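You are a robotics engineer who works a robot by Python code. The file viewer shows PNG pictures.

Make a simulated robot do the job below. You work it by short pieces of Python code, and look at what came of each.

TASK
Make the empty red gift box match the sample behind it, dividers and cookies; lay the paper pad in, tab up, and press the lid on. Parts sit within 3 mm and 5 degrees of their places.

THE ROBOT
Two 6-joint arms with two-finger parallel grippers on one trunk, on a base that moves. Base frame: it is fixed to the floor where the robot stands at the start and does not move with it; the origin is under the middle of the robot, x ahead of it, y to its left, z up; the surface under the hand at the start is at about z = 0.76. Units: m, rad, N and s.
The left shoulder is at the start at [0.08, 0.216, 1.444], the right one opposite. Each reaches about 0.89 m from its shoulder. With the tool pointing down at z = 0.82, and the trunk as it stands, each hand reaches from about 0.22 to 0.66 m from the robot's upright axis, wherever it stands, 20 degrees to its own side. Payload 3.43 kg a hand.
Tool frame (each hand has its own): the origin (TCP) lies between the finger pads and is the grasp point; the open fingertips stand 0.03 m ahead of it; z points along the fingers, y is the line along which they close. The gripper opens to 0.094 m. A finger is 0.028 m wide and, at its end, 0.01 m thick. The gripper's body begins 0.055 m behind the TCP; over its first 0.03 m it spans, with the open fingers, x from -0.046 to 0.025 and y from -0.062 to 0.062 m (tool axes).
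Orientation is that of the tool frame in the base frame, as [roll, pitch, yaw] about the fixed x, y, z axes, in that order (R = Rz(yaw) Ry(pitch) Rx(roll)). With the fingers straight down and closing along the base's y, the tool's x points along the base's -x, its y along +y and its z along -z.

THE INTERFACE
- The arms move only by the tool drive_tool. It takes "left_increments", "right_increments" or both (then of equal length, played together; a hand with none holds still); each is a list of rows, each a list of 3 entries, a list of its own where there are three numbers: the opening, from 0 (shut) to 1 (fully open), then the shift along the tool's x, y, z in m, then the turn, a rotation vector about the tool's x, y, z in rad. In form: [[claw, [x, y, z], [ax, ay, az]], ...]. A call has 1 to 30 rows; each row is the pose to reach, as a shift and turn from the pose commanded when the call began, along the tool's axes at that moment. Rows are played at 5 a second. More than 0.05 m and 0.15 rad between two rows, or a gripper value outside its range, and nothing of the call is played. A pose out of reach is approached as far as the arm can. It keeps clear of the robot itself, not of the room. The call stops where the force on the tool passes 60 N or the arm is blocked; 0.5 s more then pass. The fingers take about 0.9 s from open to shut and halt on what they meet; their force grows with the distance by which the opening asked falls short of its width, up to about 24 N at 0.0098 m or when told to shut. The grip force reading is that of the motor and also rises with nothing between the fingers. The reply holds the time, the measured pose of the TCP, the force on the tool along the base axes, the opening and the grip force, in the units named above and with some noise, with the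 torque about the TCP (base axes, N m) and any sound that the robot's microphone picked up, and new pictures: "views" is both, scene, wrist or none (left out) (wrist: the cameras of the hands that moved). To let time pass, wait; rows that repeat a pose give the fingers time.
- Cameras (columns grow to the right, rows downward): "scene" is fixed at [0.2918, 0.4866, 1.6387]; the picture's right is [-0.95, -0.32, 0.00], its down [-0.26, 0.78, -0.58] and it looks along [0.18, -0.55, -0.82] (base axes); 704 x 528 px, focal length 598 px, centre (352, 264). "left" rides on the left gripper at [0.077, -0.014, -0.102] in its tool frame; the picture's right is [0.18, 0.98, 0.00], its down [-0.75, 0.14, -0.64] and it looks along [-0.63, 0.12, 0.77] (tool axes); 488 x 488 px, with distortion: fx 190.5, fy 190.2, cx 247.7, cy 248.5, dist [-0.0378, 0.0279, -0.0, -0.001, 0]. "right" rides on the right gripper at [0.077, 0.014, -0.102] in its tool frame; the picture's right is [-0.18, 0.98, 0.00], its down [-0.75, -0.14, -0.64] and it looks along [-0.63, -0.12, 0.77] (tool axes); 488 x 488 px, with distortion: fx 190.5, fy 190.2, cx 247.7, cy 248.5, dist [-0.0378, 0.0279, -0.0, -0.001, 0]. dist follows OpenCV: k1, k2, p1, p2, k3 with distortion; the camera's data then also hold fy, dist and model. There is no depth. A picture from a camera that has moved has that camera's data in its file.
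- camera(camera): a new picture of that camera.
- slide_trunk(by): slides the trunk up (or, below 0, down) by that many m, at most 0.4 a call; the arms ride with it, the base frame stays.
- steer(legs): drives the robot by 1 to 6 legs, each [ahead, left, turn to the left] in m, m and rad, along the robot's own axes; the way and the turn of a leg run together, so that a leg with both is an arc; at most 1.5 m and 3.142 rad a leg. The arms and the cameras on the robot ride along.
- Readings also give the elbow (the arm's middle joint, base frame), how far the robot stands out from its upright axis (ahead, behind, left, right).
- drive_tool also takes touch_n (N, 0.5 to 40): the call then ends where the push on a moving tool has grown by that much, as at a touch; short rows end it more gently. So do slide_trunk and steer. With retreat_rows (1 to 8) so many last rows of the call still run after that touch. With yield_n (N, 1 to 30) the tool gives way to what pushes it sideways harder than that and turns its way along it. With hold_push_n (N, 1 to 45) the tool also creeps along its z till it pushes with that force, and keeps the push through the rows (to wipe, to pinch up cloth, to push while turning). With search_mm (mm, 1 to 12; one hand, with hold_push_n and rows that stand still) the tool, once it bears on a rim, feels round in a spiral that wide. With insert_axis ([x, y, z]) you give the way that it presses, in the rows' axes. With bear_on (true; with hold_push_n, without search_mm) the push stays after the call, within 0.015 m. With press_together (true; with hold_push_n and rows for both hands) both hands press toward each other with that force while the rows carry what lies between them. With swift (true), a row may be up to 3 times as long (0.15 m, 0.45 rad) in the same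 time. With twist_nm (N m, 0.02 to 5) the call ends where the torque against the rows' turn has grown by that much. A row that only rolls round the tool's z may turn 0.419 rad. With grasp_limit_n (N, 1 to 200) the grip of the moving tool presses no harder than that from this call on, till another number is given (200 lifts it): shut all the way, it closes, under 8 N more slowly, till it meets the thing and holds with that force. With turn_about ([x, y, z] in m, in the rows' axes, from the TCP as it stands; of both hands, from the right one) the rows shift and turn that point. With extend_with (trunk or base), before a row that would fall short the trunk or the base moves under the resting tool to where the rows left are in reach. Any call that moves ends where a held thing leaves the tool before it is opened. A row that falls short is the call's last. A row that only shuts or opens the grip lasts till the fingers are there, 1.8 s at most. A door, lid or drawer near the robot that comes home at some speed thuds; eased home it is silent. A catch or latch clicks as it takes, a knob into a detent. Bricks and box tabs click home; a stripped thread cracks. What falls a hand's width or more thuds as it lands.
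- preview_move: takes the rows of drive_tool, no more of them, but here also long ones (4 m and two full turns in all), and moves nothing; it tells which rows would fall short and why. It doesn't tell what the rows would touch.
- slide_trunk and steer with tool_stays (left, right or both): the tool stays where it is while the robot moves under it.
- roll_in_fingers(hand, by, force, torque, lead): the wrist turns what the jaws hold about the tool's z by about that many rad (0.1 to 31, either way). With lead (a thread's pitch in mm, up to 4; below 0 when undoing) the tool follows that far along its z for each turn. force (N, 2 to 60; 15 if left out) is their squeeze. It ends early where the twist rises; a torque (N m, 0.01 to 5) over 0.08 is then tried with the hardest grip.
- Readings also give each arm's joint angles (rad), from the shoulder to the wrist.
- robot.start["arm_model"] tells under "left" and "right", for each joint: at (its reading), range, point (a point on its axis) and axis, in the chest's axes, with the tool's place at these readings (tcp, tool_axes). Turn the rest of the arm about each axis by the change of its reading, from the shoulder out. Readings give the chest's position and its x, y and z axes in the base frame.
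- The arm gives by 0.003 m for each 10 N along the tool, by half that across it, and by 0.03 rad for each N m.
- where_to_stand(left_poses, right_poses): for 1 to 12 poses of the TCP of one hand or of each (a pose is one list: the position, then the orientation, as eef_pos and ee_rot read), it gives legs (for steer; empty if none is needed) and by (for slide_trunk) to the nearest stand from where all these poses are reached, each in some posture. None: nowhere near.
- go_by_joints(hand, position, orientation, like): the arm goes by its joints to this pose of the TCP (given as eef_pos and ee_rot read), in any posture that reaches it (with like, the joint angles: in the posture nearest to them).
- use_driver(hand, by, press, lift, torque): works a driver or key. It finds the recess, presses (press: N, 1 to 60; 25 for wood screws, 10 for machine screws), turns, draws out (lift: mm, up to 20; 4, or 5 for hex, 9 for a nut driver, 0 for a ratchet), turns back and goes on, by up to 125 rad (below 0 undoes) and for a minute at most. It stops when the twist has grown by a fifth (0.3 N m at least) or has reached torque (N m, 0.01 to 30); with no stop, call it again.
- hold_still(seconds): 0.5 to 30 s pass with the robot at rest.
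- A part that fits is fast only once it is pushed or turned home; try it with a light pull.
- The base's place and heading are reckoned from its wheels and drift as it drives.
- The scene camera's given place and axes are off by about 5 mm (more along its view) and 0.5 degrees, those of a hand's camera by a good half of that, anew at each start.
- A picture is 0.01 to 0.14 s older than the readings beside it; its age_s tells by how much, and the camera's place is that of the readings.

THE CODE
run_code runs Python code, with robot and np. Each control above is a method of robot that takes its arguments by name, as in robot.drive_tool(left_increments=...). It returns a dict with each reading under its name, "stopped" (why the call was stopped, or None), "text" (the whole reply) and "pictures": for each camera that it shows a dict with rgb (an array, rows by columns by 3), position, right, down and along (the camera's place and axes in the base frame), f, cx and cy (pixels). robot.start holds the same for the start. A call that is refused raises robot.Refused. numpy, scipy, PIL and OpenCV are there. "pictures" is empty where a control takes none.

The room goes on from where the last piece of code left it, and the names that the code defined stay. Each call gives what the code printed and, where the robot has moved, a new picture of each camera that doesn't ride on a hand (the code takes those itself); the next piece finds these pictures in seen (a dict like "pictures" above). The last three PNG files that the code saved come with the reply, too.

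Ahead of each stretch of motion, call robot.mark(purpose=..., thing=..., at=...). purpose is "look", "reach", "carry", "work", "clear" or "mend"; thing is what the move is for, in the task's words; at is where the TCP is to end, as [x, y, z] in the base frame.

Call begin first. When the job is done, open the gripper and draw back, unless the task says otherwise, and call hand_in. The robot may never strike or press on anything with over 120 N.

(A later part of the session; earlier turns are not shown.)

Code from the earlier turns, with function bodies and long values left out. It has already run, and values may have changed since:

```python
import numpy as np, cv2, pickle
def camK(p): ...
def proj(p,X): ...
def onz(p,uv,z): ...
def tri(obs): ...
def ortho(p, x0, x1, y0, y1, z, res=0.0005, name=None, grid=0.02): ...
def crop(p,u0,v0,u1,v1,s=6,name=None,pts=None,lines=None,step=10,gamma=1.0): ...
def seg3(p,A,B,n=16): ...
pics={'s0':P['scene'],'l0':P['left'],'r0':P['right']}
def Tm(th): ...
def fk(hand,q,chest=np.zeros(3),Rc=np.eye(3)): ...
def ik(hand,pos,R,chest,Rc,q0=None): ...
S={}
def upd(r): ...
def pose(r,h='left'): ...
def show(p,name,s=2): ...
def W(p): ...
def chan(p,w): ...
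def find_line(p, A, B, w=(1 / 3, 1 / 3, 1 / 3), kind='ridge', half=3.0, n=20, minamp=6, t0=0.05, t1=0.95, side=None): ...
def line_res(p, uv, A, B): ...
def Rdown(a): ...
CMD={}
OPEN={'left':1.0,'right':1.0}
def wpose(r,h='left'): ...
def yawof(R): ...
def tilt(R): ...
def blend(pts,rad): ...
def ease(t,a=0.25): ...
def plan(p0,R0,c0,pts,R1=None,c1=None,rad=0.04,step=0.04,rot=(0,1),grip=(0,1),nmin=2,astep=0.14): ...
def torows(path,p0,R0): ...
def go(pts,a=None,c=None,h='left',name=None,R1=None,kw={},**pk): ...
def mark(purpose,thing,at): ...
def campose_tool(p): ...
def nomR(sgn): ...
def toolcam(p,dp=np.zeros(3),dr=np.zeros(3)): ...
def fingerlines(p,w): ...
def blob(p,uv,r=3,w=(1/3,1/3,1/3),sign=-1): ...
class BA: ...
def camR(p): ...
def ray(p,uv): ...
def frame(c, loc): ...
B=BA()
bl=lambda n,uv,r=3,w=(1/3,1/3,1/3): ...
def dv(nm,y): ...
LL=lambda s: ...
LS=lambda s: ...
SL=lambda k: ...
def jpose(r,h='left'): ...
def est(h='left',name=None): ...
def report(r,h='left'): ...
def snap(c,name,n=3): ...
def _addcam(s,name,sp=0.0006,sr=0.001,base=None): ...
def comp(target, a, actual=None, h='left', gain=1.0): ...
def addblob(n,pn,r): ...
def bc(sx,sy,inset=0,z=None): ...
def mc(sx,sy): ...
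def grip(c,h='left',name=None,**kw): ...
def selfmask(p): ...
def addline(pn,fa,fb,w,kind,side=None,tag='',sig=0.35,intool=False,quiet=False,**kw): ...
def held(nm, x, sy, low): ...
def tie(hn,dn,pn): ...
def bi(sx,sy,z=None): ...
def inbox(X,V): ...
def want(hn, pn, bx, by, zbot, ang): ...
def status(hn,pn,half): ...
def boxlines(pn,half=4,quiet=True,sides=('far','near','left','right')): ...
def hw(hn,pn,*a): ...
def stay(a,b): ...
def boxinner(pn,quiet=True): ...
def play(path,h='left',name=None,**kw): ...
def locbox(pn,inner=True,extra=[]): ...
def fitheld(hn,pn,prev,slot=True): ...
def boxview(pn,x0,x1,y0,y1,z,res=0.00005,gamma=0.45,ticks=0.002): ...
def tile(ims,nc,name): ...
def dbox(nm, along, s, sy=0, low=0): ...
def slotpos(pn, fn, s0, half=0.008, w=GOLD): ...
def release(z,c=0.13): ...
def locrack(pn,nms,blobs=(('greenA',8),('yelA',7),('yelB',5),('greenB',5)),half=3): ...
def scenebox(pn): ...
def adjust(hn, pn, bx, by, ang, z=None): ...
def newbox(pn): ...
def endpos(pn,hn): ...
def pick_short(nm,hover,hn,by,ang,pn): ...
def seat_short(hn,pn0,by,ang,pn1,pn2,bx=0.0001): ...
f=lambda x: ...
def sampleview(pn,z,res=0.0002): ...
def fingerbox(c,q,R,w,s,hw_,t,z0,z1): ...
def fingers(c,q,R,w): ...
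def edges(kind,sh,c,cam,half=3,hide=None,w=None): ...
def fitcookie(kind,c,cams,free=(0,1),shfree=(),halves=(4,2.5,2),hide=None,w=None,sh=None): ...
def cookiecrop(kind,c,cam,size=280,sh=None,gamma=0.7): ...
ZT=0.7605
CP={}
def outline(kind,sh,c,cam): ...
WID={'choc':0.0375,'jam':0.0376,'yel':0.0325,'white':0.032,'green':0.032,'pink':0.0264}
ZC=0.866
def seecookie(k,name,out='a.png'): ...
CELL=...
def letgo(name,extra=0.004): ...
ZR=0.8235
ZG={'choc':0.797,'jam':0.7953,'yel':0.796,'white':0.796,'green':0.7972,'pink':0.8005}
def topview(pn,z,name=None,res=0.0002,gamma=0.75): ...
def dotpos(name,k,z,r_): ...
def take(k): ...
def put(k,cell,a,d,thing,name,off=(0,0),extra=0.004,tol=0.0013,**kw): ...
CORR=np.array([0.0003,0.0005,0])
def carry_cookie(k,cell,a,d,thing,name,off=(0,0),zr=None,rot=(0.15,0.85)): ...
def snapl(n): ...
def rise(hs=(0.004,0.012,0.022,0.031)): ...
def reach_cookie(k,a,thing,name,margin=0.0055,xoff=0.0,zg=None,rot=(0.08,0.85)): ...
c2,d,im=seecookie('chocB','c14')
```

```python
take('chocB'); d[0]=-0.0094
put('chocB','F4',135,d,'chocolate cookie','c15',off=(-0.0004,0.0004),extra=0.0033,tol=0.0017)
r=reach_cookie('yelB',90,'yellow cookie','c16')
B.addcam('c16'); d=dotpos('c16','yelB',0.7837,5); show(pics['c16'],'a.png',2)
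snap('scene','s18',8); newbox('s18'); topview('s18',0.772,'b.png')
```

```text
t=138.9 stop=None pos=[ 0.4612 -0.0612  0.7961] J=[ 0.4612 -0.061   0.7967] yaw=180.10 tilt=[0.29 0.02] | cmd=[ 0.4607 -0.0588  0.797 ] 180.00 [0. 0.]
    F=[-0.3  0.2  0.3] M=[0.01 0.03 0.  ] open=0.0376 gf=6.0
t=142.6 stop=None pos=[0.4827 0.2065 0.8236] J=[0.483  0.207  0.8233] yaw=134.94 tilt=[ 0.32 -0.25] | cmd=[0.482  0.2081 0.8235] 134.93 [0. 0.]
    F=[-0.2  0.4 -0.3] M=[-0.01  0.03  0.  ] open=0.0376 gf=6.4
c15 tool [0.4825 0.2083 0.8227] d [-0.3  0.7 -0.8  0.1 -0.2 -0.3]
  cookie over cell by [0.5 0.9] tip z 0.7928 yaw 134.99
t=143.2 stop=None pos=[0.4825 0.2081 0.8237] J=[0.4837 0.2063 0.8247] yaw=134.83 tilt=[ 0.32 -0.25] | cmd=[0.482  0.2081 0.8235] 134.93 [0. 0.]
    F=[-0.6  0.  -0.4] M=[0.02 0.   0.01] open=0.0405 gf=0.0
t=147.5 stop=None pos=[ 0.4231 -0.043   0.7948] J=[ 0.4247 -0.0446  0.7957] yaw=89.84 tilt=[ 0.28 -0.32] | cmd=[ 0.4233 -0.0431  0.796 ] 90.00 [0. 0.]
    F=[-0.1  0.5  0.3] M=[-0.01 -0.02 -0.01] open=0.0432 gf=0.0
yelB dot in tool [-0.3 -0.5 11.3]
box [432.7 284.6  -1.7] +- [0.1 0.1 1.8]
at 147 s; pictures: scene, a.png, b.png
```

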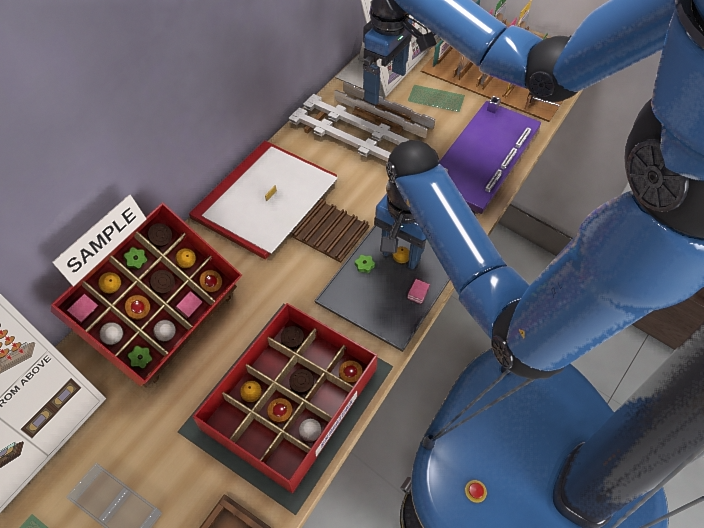

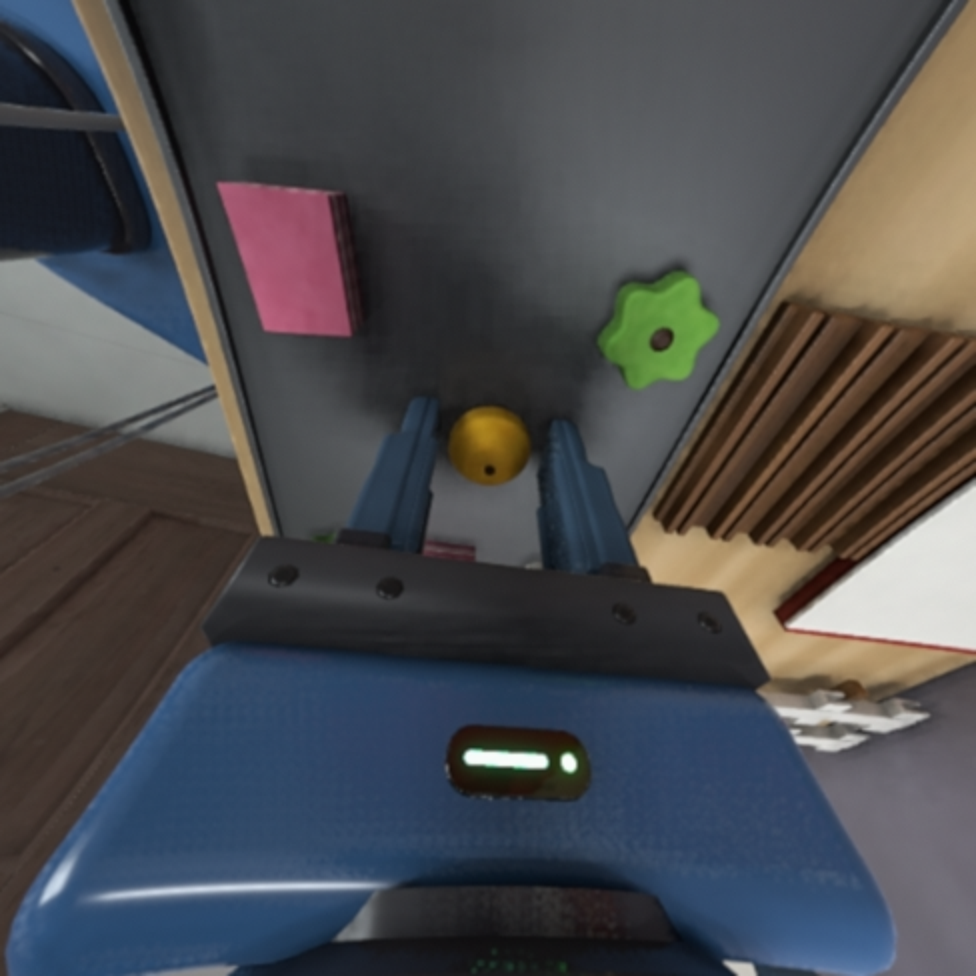

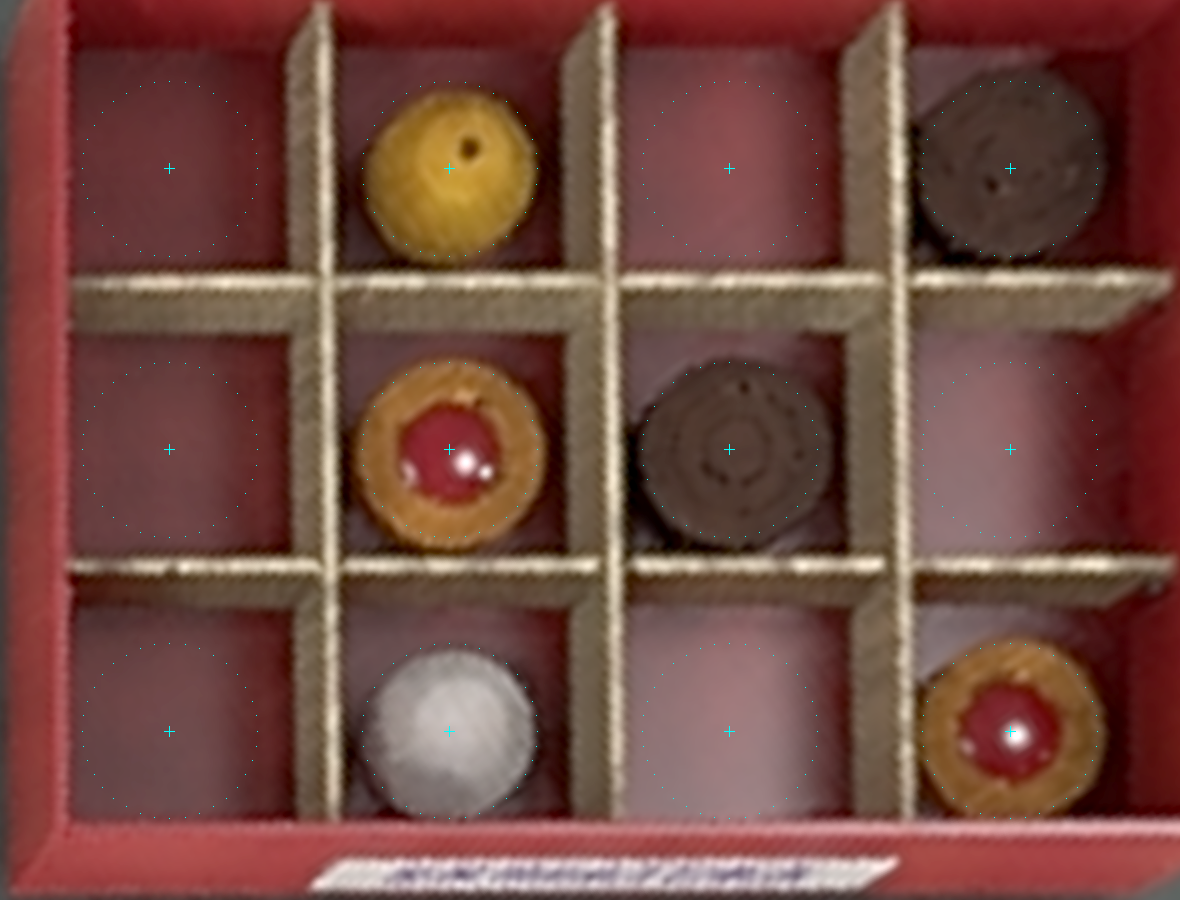

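```python
take('yelB'); put('yelB','M4',90,d,'yellow cookie','c17',tol=0.0017)
CP['whiteB']=('white',np.array([0.4693-0.0015,-0.1265,ZT,0]),None)
r=reach_cookie('whiteB',90,'white cookie','c18',margin=0.0042,zg=0.7978)
c2,d,im=seecookie('whiteB','c18'); im.save('a.png')
snap('scene','s19',8); newbox('s19'); topview('s19',0.772,'b.png')
```

```text
t=148.8 stop=None pos=[ 0.4235 -0.0444  0.7942] J=[ 0.4249 -0.0451  0.7955] yaw=89.83 tilt=[ 0.2  -0.33] | cmd=[ 0.4233 -0.0431  0.796 ] 90.00 [0. 0.]
    F=[ 0.5 -0.5  0.9] M=[0.03 0.01 0.02] open=0.0312 gf=5.8
t=152.3 stop=None pos=[0.4319 0.2005 0.8226] J=[0.4336 0.1999 0.8238] yaw=89.91 tilt=[0.23 0.03] | cmd=[0.4329 0.2013 0.8235] 89.90 [0. 0.]
    F=[-0.1  0.1  0.4] M=[ 0.01 -0.01 -0.02] open=0.0312 gf=6.0
c17 tool [0.4325 0.2017 0.8229] d [ 0.   1.  -0.2  0.1 -0.3 -0.2]
  cookie over cell by [0.  0.9] tip z 0.7929 yaw 89.99
t=153.1 stop=None pos=[0.4322 0.2005 0.823 ] J=[0.4336 0.1999 0.8238] yaw=89.91 tilt=[0.23 0.03] | cmd=[0.4329 0.2013 0.8235] 89.90 [0. 0.]
    F=[-0.1  0.6 -0.7] M=[ 0.02  0.01 -0.03] open=0.0352 gf=0.0
t=157.9 stop=None pos=[ 0.4685 -0.1268  0.7983] J=[ 0.4697 -0.1278  0.7985] yaw=89.96 tilt=[-0.01 -0.21] | cmd=[ 0.4678 -0.1265  0.7978] 90.00 [0. 0.]
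    F=[0.2 0.5 0.6] M=[ 0.    0.02 -0.02] open=0.0404 gf=0.1
whiteB in tool [-1.3  1.  38.1] yaw vs tool 0.0 fit 0.35 [38]
box [432.6 284.5  -1.9] +- [0.1 0.1 1.8]
at 158 s; pictures: scene, a.png, b.png
```

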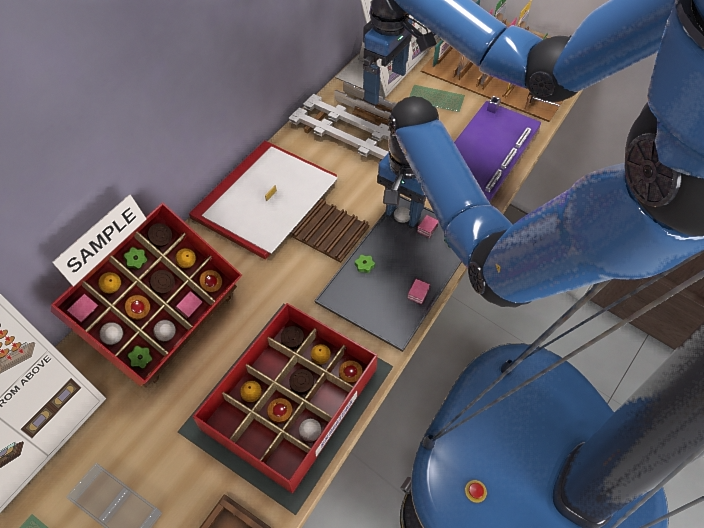

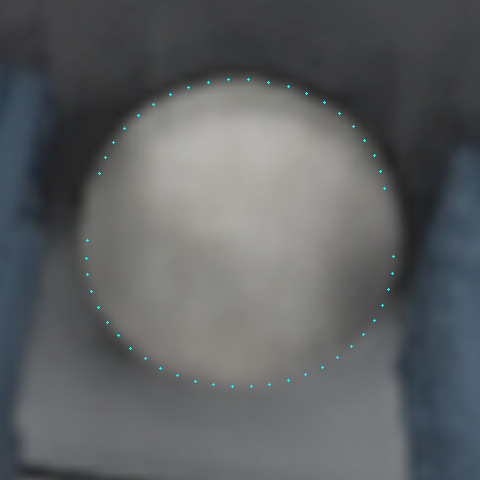

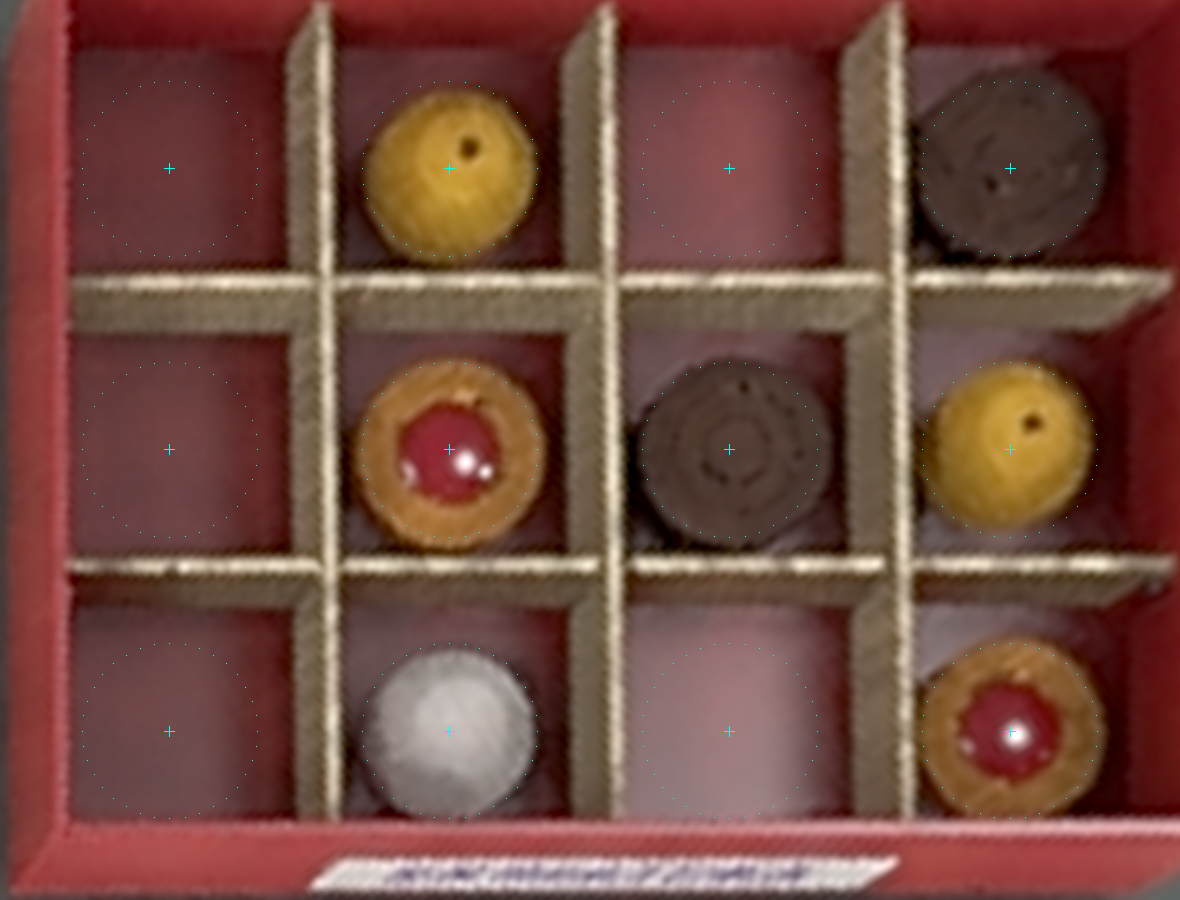

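```python
_plan=plan
def plan(*a,**k):
    P_=_plan(*a,**k)
    if len(P_)>20 and 'step' not in k: P_=_plan(*a,**k,step=0.048)
    return P_
d[0]=-0.0008
take('whiteB'); put('whiteB','M1',90,d,'white cookie','c19',tol=0.0017)
CP['greenA']=('green',np.array([0.4693-0.001,0.0095+0.0005,ZT,np.radians(-5.3)]),None)
r=reach_cookie('greenA',84.7,'green cookie','c20',margin=0.004,zg=0.7985)
c2,d,im=seecookie('greenA','c20'); im.save('a.png'); dd=dotpos('c20','greenA',0.7727,7)
snap('scene','s20',8); newbox('s20'); topview('s20',0.772,'b.png')
```

```text
t=159.1 stop=None pos=[ 0.4678 -0.1273  0.7992] J=[ 0.4688 -0.128   0.7987] yaw=89.92 tilt=[0.36 0.08] | cmd=[ 0.4678 -0.1265  0.7978] 90.00 [0. 0.]
    F=[0.2 0.  0.5] M=[-0.02  0.   -0.01] open=0.0319 gf=6.3
t=164.3 stop=None pos=[0.4328 0.3698 0.823 ] J=[0.433  0.3684 0.8234] yaw=89.94 tilt=[0.31 0.06] | cmd=[0.4331 0.3698 0.8235] 89.89 [0. 0.]
    F=[-0.1 -0.8  0.1] M=[-0.05  0.01 -0.03] open=0.0318 gf=6.0
c19 tool [0.4325 0.3695 0.8234] d [-0.4  0.2  0.3  0.  -0.5 -1.1]
  cookie over cell by [-0.1  0.2] tip z 0.7934 yaw 89.98
t=164.9 stop=None pos=[0.433  0.3697 0.8226] J=[0.4338 0.368  0.8235] yaw=89.83 tilt=[0.31 0.06] | cmd=[0.4331 0.3698 0.8235] 89.89 [0. 0.]
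    F=[ 0.7 -0.  -0.3] M=[-0.01 -0.02  0.  ] open=0.0357 gf=0.0
t=169.8 stop=None pos=[0.4688 0.0098 0.7994] J=[0.4696 0.009  0.799 ] yaw=84.81 tilt=[0. 0.] | cmd=[0.4683 0.01   0.7985] 84.70 [0. 0.]
    F=[-0.2  0.6 -0.2] M=[ 0.02 -0.01 -0.02] open=0.0398 gf=0.0
greenA in tool [-0.3  0.4 38.7] yaw vs tool 0.1 fit 0.21 [58]
greenA dot in tool [-0.8  0.6 26.5]
box [432.7 284.5  -1.2] +- [0.1 0.1 1.8]
at 170 s; pictures: scene, a.png, b.png
```

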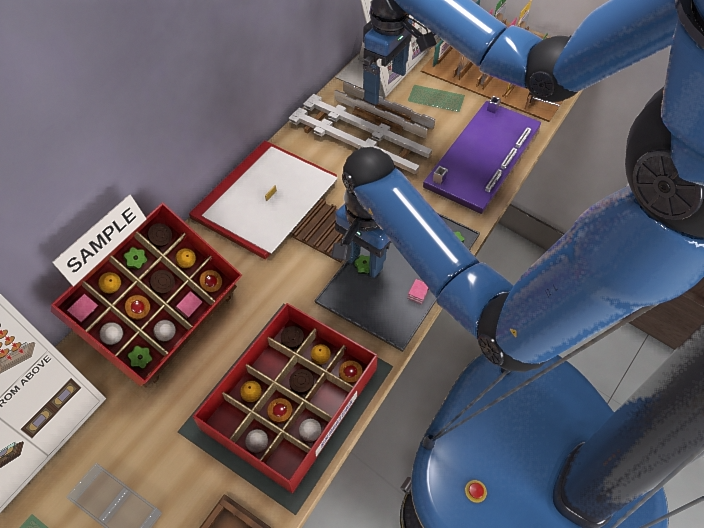

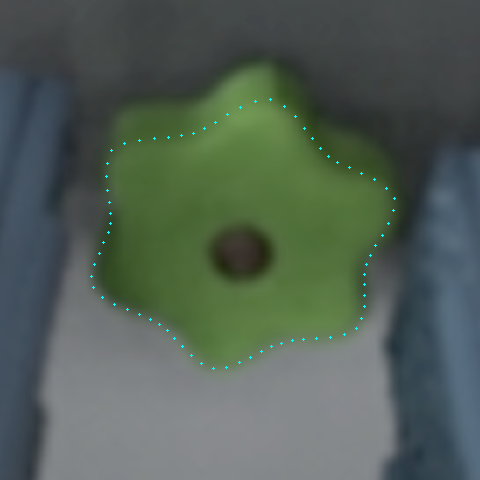

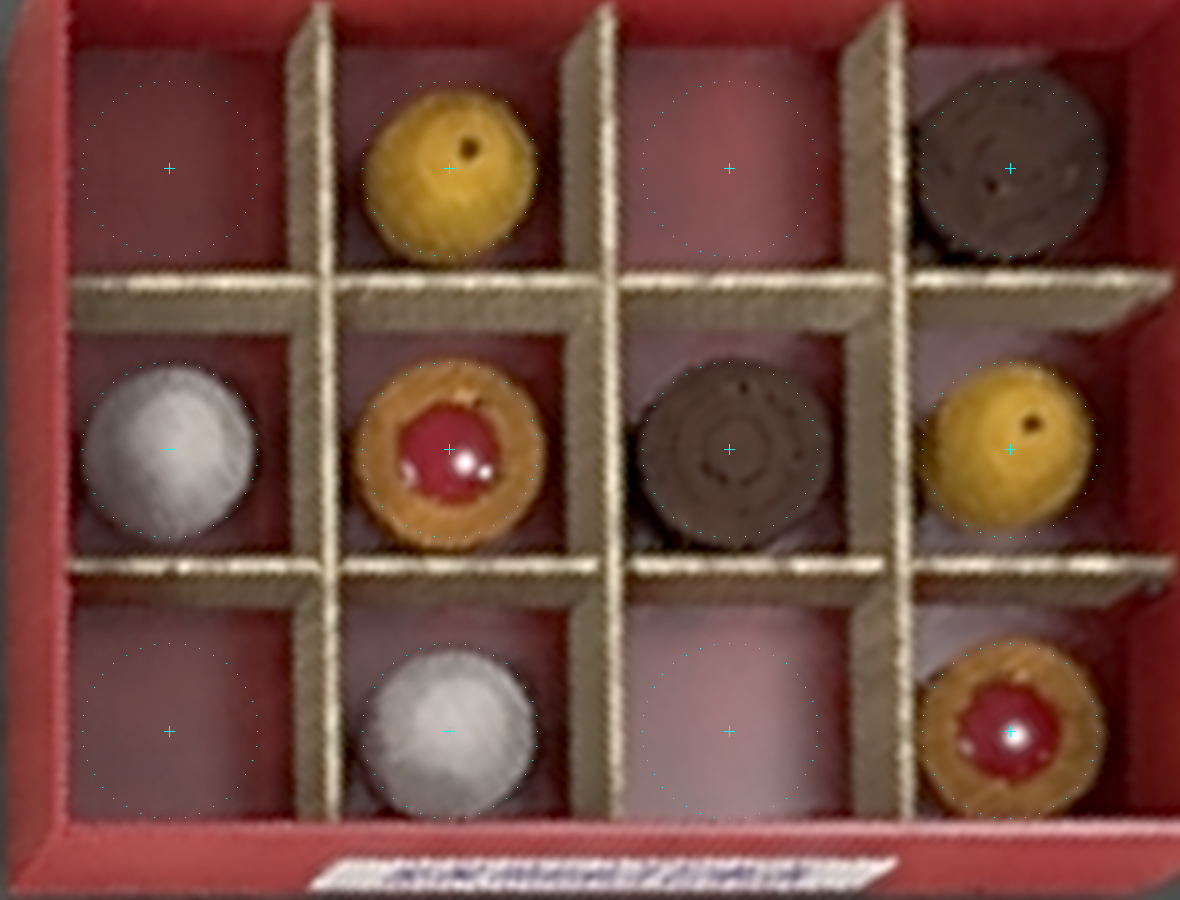

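```python
import inspect
take('greenA'); put('greenA','F3',90,d,'green cookie','c21',off=(-0.0014,0),extra=0.0033,tol=0.0009)
show('c21r') if False else None
print(S['left_opening'])
im=pics['c21r']['rgb']
from PIL import Image
Image.fromarray(im).resize((976,976),Image.BICUBIC).save('a.png')
```

```text
t=171.2 stop=None pos=[0.4686 0.0099 0.7999] J=[0.4691 0.0087 0.7995] yaw=84.68 tilt=[-0.09 -0.08] | cmd=[0.4683 0.01   0.7985] 84.70 [0. 0.]
    F=[ 0.  -0.1  0.8] M=[-0.01  0.01  0.01] open=0.0319 gf=7.0
t=174.7 stop=None pos=[0.487  0.2559 0.8232] J=[0.4877 0.2555 0.8239] yaw=90.11 tilt=[ 0.42 -0.02] | cmd=[0.4878 0.2573 0.8235] 89.93 [0. 0.]
    F=[-0.  -0.8 -0.7] M=[0.01 0.01 0.05] open=0.0324 gf=6.9
c21 tool [0.4868 0.2575 0.8236] d [-0.6  1.2 -0.4  0.4 -0.2 -0.6]
  cookie over cell by [-1.9  0.7] tip z 0.7936 yaw 90.15
t=175.5 stop=None pos=[0.4871 0.2581 0.8231] J=[0.4875 0.2566 0.824 ] yaw=90.17 tilt=[ 0.42 -0.01] | cmd=[0.4878 0.2573 0.8235] 89.93 [0. 0.]
    F=[0.4 0.4 0.3] M=[0.02 0.01 0.02] open=0.036 gf=0.1
0.036
at 176 s; pictures: scene, a.png
```

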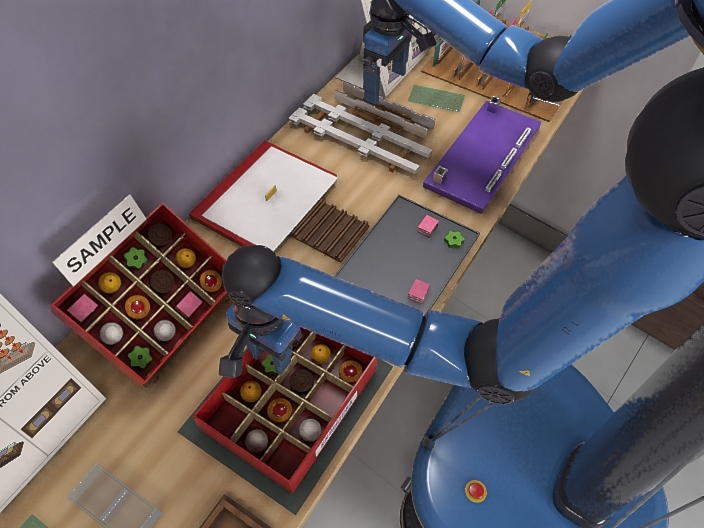

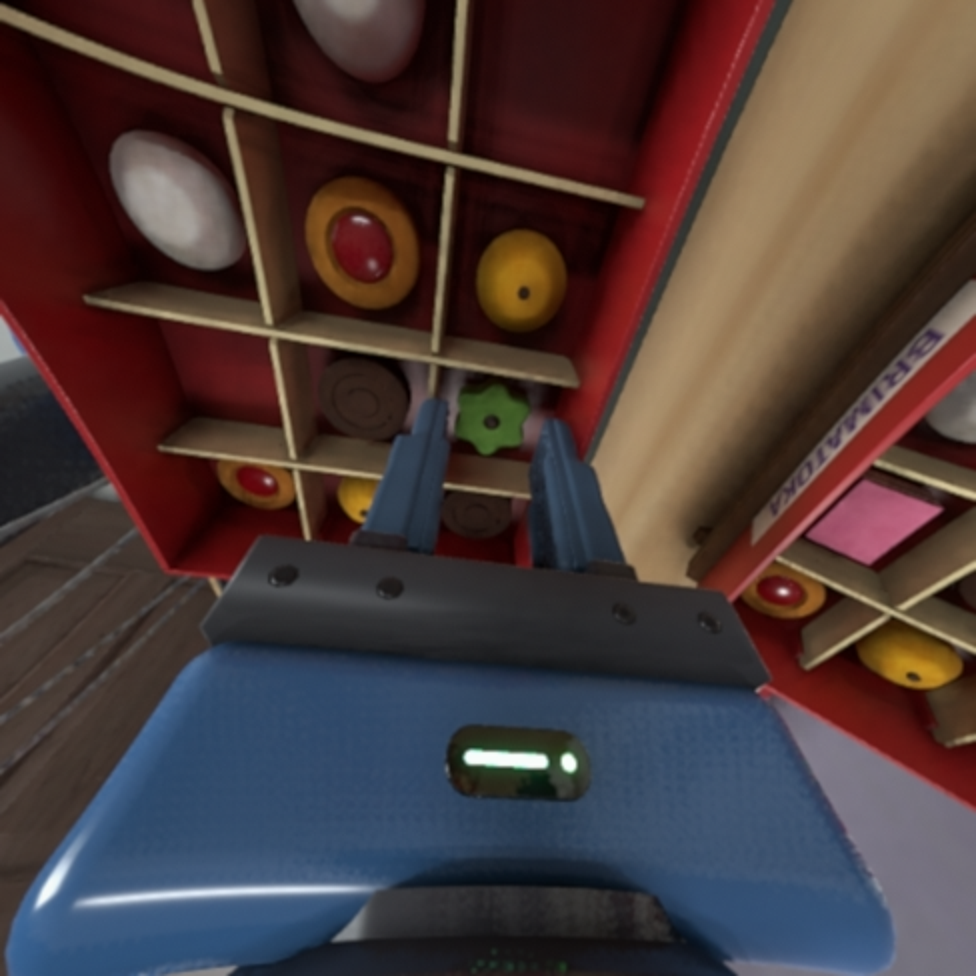

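```python
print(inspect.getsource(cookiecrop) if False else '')
locbox('c21r',inner=False)
cam=B.cam('c21r'); V=B.vals()
c0=frame(V['box'],list(CELL['F3'])+[0.762])
c2,_,e,n=fitcookie('green',np.r_[c0[:2],0.762,0.0],[cam],free=(0,1,3))
print(c2,(inbox(np.r_[c2[:2],0.762],V)[:2]-CELL['F3'])*1000,np.degrees(c2[3]),e,n)
im=cookiecrop('green',c2,cam,480)
print(type(im))
(im if hasattr(im,'save') else Image.fromarray(im)).save('a.png')
```

```text
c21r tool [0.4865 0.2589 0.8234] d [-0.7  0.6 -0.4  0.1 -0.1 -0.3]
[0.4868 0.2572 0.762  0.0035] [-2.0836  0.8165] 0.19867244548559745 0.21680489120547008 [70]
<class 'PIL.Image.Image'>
at 176 s; pictures: a.png
```

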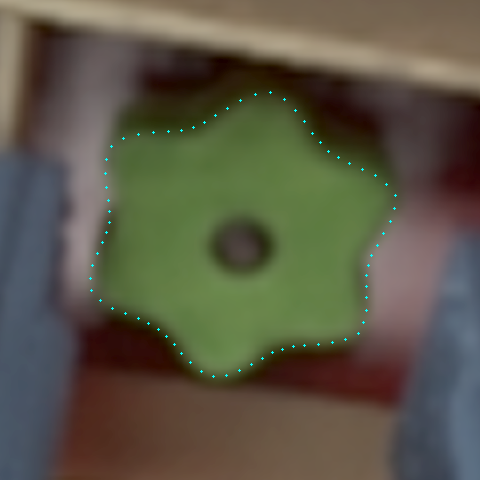

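```python
reach_cookie('greenB',88.3,'green cookie','l38',margin=0.004,zg=0.7985)
c2,d,im=seecookie('greenB','l38')
Image.fromarray(np.hstack([np.array(im),np.array(Image.fromarray(pics['l38']['rgb']).resize((480,480)))])).save('a.png')
```

```text
t=180.6 stop=None pos=[ 0.3606 -0.1276  0.7979] J=[ 0.3619 -0.1279  0.7994] yaw=88.72 tilt=[ 0.2  -0.05] | cmd=[ 0.3595 -0.1268  0.7985] 88.30 [0. 0.]
    F=[-0.1  0.2 -0.4] M=[0.   0.02 0.01] open=0.0397 gf=0.0
greenB in tool [ 0.2 -1.6 38.3] yaw vs tool -0.9 fit 0.19 [49]
at 181 s; pictures: scene, a.png
```

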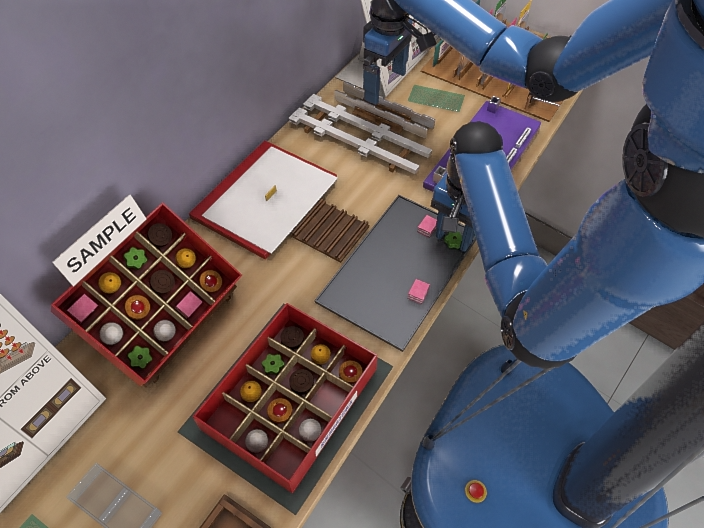

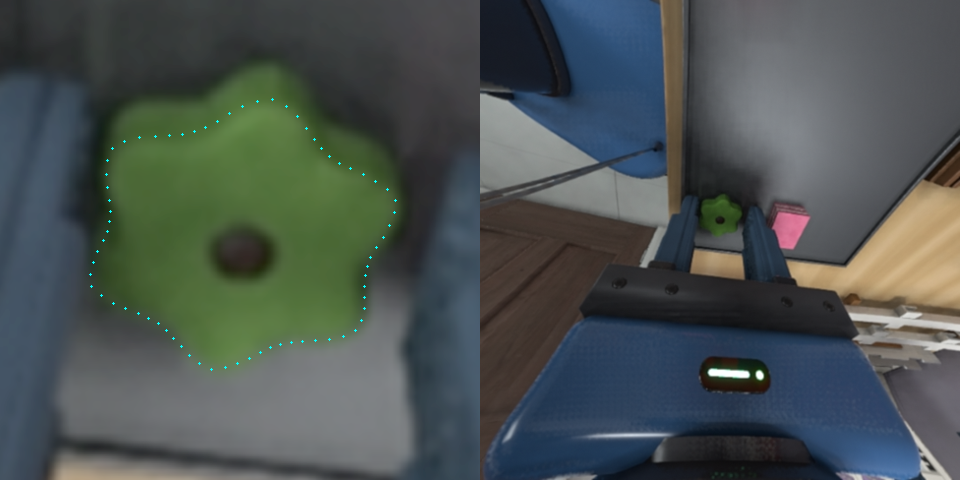

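```python
take('greenB'); put('greenB','N1',90,d,'green cookie','c22',off=(0.0012,0),extra=0.0033,tol=0.0009)
def incell(kind,cell,name):
    locbox(name,inner=False); cam=B.cam(name); V=B.vals()
    c0=frame(V['box'],list(CELL[cell])+[0.762])
    c2,_,e,n=fitcookie(kind,np.r_[c0[:2],0.762,0.0],[cam],free=(0,1,3))
    print('in cell by',((inbox(np.r_[c2[:2],0.762],V)[:2]-CELL[cell])*1000).round(1),'yaw',np.degrees(c2[3]).round(1),round(e,2),n)
    im=cookiecrop(kind,c2,cam,480)
    Image.fromarray(np.hstack([np.array(im),np.array(Image.fromarray(pics[name]['rgb']).resize((480,480)))])).save('a.png')
incell('green','N1','c22r')
```

```text
t=181.8 stop=None pos=[ 0.3604 -0.128   0.798 ] J=[ 0.3609 -0.1279  0.7987] yaw=88.31 tilt=[0.09 0.08] | cmd=[ 0.3595 -0.1268  0.7985] 88.30 [0. 0.]
    F=[-0.3  0.5  1.4] M=[-0.01 -0.01  0.  ] open=0.0322 gf=6.6
t=186.9 stop=None pos=[0.3774 0.3681 0.8231] J=[0.3787 0.3681 0.8238] yaw=89.79 tilt=[0.23 0.17] | cmd=[0.3781 0.3689 0.8235] 89.93 [0. 0.]
    F=[-0.3  0.1  0.4] M=[-0.   -0.04  0.03] open=0.0322 gf=7.0
c22 tool [0.3781 0.3687 0.8235] d [-0.2 -0.5 -0.1  0.   0.  -0.2]
  cookie over cell by [1.6 0.4] tip z 0.7935 yaw 89.85
t=187.5 stop=None pos=[0.3775 0.3682 0.8228] J=[0.3784 0.3679 0.8232] yaw=90.31 tilt=[0.14 0.1 ] | cmd=[0.3781 0.3689 0.8235] 89.93 [0. 0.]
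    F=[-0.1 -0.2  0.2] M=[-0.01  0.03  0.01] open=0.035 gf=0.1
c22r tool [0.3784 0.3686 0.8233] d [ 0.1  0.   0.2  0.  -0.1 -0.2]
in cell by [ 1.3 -0.4] yaw 1.2 0.25 [40]
at 188 s; pictures: scene, a.png
```

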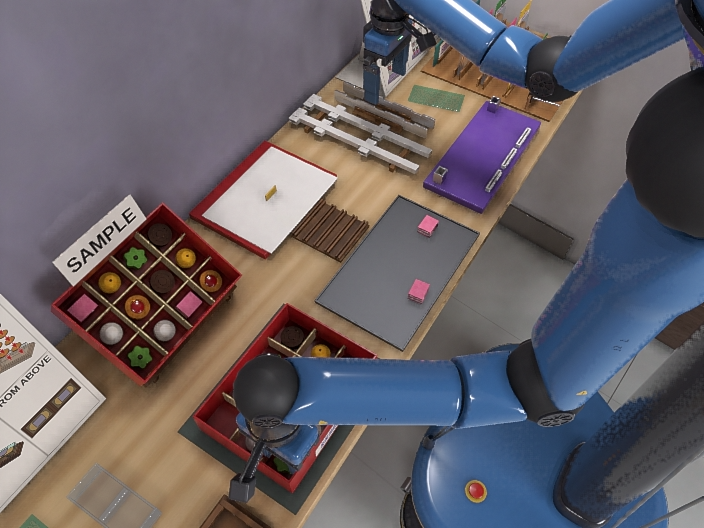

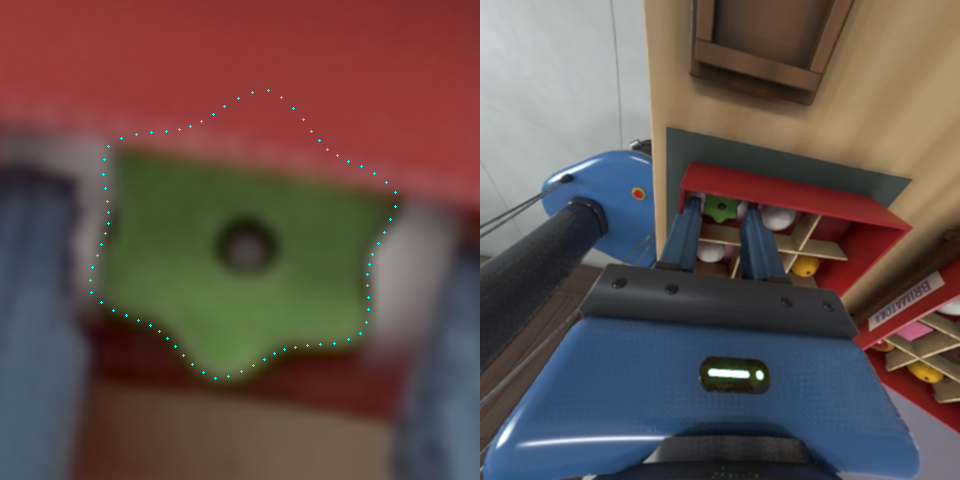

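```python
reach_cookie('pinkA',96.9,'pink wafer','l39',margin=0.005)
c2,d,im=seecookie('pinkA','l39')
Image.fromarray(np.hstack([np.array(im),np.array(Image.fromarray(pics['l39']['rgb']).resize((480,480)))])).save('a.png')
```

```text
t=192.5 stop=None pos=[0.3592 0.0088 0.7988] J=[0.3602 0.0078 0.8009] yaw=96.74 tilt=[0.21 0.  ] | cmd=[0.3594 0.0092 0.8005] 96.90 [0. 0.]
    F=[0.3 0.4 1.1] M=[-0.01  0.01  0.02] open=0.0359 gf=0.0
pinkA in tool [ 2.6  0.2 39.5] yaw vs tool -0.2 fit 0.04 [18]
at 193 s; pictures: scene, a.png
```

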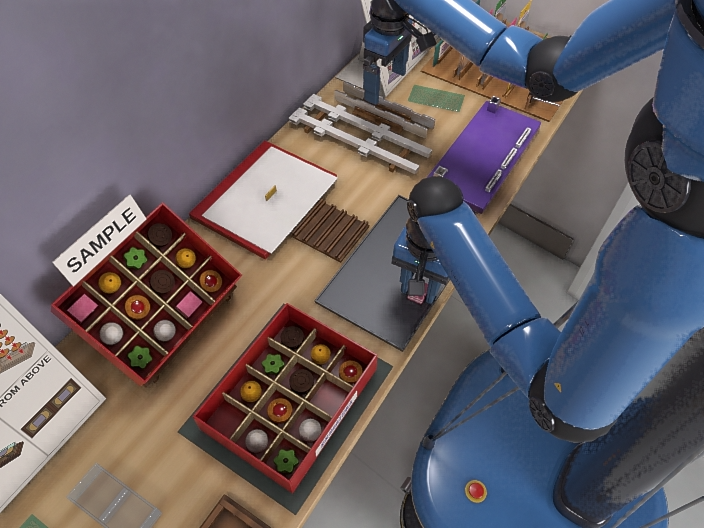

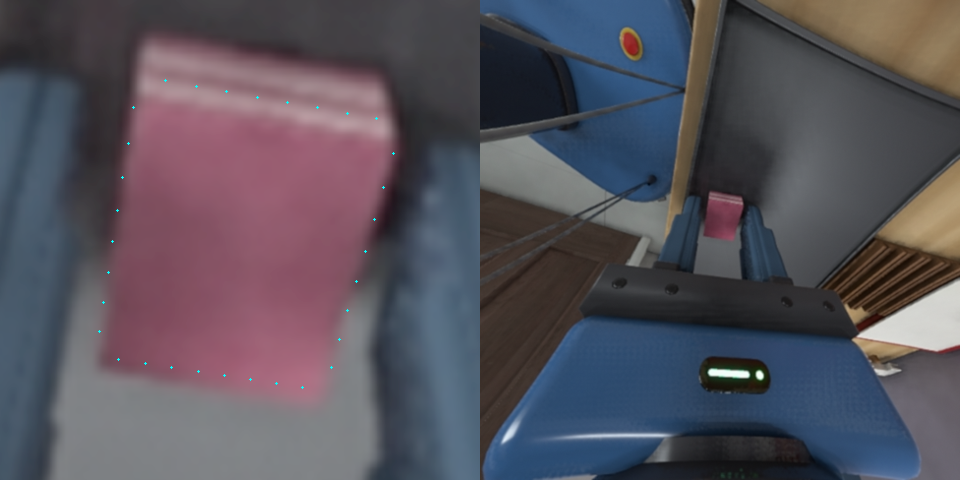

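```python
d=np.array([0.0009,0,0.0395])
take('pinkA'); put('pinkA','N3',90,d,'pink wafer','c23',off=(0.0,0),extra=0.0033,tol=0.0012,zr=0.8215)
incell('pink','N3','c23r')
```

```text
t=193.7 stop=None pos=[0.3598 0.0086 0.7992] J=[0.3602 0.0076 0.8009] yaw=96.78 tilt=[ 0.11 -0.06] | cmd=[0.3594 0.0092 0.8005] 96.90 [0. 0.]
    F=[-0.6 -0.   1.7] M=[-0.01  0.01 -0.01] open=0.0253 gf=4.7
t=197.4 stop=None pos=[0.3757 0.2565 0.822 ] J=[0.3768 0.2545 0.822 ] yaw=90.16 tilt=[ 0.06 -0.16] | cmd=[0.3768 0.2561 0.8215] 89.93 [0. 0.]
    F=[ 0.6 -0.2  0.2] M=[-0.   -0.02  0.02] open=0.0253 gf=4.6
c23 tool [0.376  0.2559 0.8217] d [-0.2  0.  -0.  -0.   0.  -0.1]
  cookie over cell by [-0.4  0.2] tip z 0.7917 yaw 90.22
t=198.1 stop=None pos=[0.3759 0.2565 0.8215] J=[0.3769 0.2546 0.8214] yaw=90.16 tilt=[ 0.06 -0.16] | cmd=[0.3768 0.2561 0.8215] 89.93 [0. 0.]
    F=[ 0.4 -0.2  0.2] M=[-0.02 -0.   -0.03] open=0.0289 gf=0.1
c23r tool [0.3763 0.2559 0.8212] d [-0.1  0.   0.  -0.1  0.  -0.1]
in cell by [-0.2 -1. ] yaw -0.8 0.13 [22]
at 198 s; pictures: scene, a.png
```

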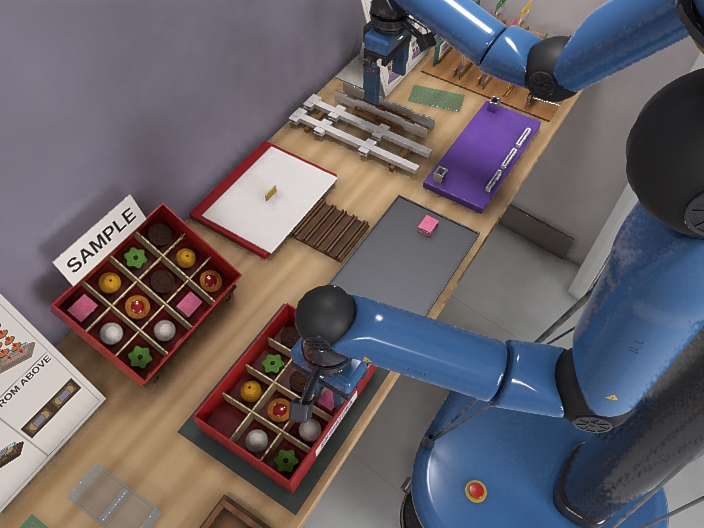

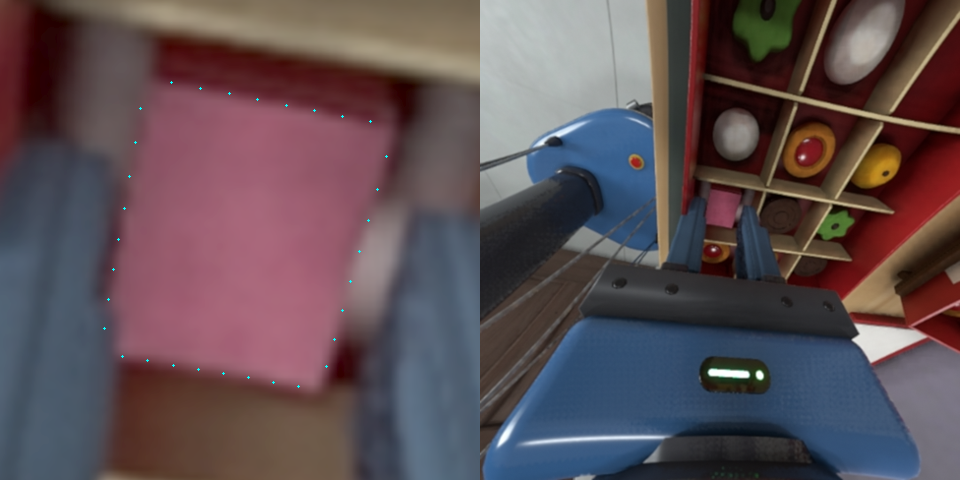

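```python
reach_cookie('pinkB',90.2,'pink wafer','l40',margin=0.005)
c2,d,im=seecookie('pinkB','l40')
Image.fromarray(np.hstack([np.array(im),np.array(Image.fromarray(pics['l40']['rgb']).resize((480,480)))])).save('a.png')
```

```text
t=203.1 stop=None pos=[ 0.4141 -0.1275  0.8002] J=[ 0.4147 -0.1285  0.8012] yaw=90.22 tilt=[0.29 0.13] | cmd=[ 0.4146 -0.1269  0.8005] 90.20 [0. 0.]
    F=[0.  0.3 1.2] M=[-0.01 -0.04  0.03] open=0.0368 gf=0.0
pinkB in tool [ 0.7  0.3 40. ] yaw vs tool -0.2 fit 0.07 [17]
at 203 s; pictures: scene, a.png
```

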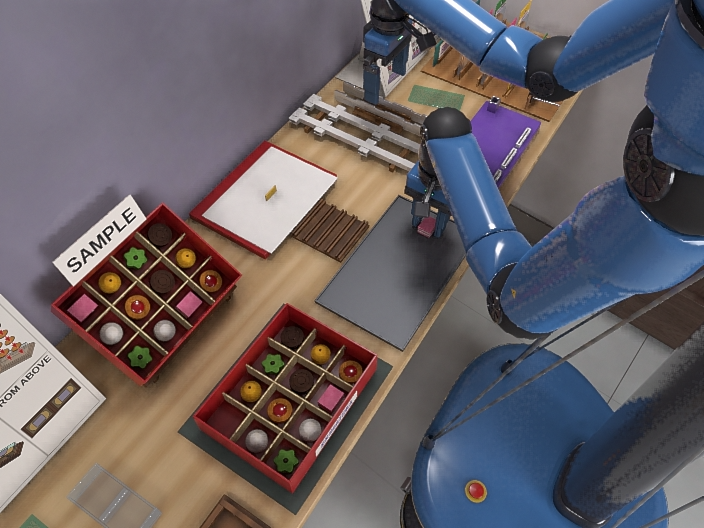

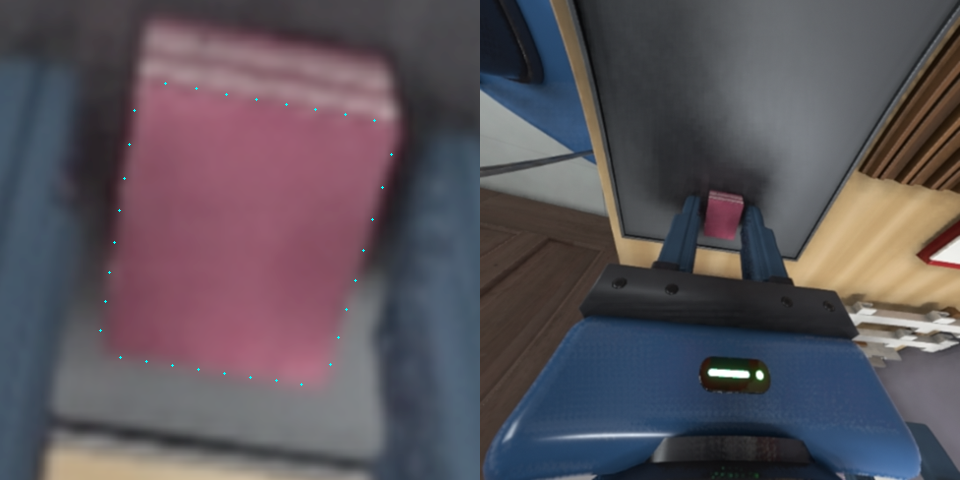

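```python
take('pinkB'); put('pinkB','F1',90,d,'pink wafer','c24',off=(0.0,0.0004),extra=0.0033,tol=0.0012,zr=0.8215)
incell('pink','F1','c24r')
```

```text
t=204.4 stop=None pos=[ 0.4147 -0.1267  0.8008] J=[ 0.4159 -0.1285  0.8018] yaw=90.22 tilt=[0.24 0.17] | cmd=[ 0.4146 -0.1269  0.8005] 90.20 [0. 0.]
    F=[ 0.1 -0.4 -0.7] M=[ 0.02 -0.   -0.01] open=0.0256 gf=6.4
t=209.5 stop=None pos=[0.4893 0.369  0.821 ] J=[0.4906 0.3678 0.8216] yaw=90.17 tilt=[ 0.24 -0.07] | cmd=[0.4893 0.3686 0.8215] 89.93 [0. 0.]
    F=[0.1 0.  0.7] M=[-0.01  0.03  0.02] open=0.0256 gf=6.3
c24 tool [0.4896 0.3696 0.8213] d [-0.2  0.4 -0.  -0.   0.  -0.1]
  cookie over cell by [0.7 1.8] tip z 0.7913 yaw 90.23
t=210.3 stop=None pos=[0.4888 0.3675 0.8217] J=[0.4888 0.367  0.8217] yaw=90.23 tilt=[ 0.16 -0.05] | cmd=[0.4888 0.3676 0.8215] 89.93 [0. 0.]
    F=[-0.1  0.8  0.8] M=[0.   0.02 0.  ] open=0.0256 gf=6.9
t=211.1 stop=None pos=[0.4889 0.3674 0.8213] J=[0.4896 0.3674 0.8219] yaw=90.23 tilt=[ 0.21 -0.02] | cmd=[0.4888 0.3676 0.8215] 89.93 [0. 0.]
    F=[-0.   0.2  0.3] M=[-0.02 -0.    0.  ] open=0.0285 gf=0.0
c24r tool [0.4885 0.3686 0.8213] d [-0.3  1.1 -0.1 -0.2  0.  -0.5]
in cell by [-0.6  0.4] yaw -0.4 0.01 [12]
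at 211 s; pictures: scene, a.png
```

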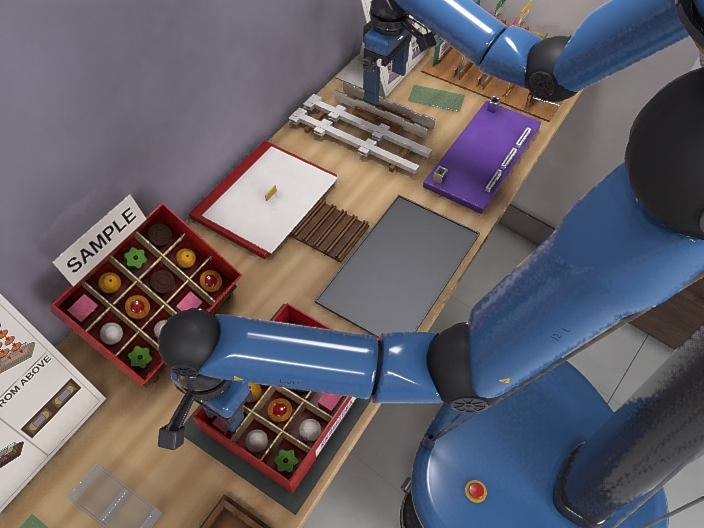

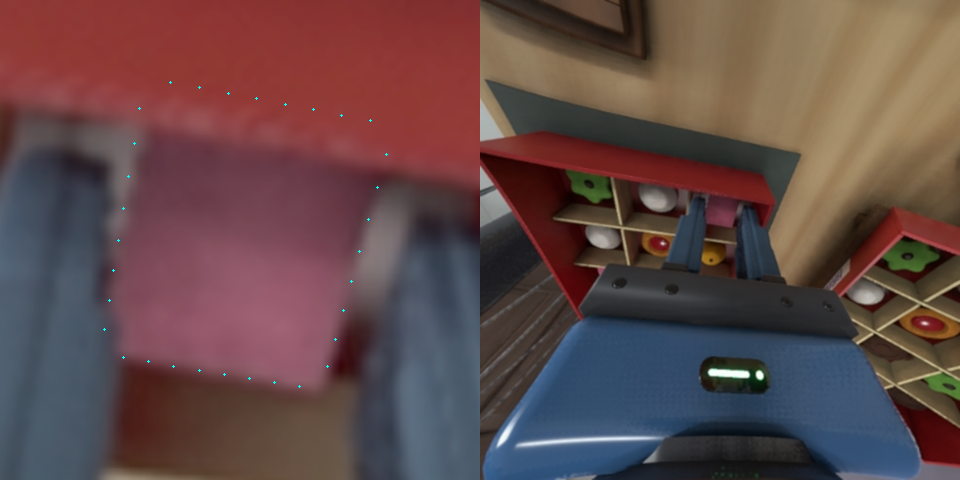

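```python
print(list(pics.keys()))
snap('scene','s21',) if False else None
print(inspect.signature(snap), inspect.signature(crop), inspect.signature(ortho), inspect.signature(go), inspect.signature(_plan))
p=snap('scene','s21',6)
im=Image.fromarray(p['rgb'].astype(np.uint8)).crop((180,130,380,280)).resize((1200,900),Image.BICUBIC); im.save('a.png')
p=snap('right','r21',4)
Image.fromarray(p['rgb'].astype(np.uint8)).resize((976,976),Image.BICUBIC).save('b.png')
```

```text
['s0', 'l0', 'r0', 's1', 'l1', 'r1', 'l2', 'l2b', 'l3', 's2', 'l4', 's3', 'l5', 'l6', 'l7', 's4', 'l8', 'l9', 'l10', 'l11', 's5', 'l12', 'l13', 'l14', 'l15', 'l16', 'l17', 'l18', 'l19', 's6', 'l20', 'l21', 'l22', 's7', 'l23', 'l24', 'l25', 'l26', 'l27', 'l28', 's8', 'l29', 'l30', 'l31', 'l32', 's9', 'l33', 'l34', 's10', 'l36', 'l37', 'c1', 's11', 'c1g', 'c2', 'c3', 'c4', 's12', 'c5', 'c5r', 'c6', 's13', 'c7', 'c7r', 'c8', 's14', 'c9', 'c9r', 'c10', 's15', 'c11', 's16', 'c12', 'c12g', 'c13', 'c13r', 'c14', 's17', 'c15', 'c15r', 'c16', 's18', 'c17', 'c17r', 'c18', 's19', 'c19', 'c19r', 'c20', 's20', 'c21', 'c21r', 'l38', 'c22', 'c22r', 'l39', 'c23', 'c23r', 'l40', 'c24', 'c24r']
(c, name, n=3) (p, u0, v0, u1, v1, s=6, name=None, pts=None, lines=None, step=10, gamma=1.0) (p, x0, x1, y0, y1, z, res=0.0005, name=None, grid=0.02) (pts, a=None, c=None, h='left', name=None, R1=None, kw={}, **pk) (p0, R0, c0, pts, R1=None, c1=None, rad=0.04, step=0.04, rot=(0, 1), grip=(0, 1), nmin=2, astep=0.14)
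at 211 s; pictures: a.png, b.png
```

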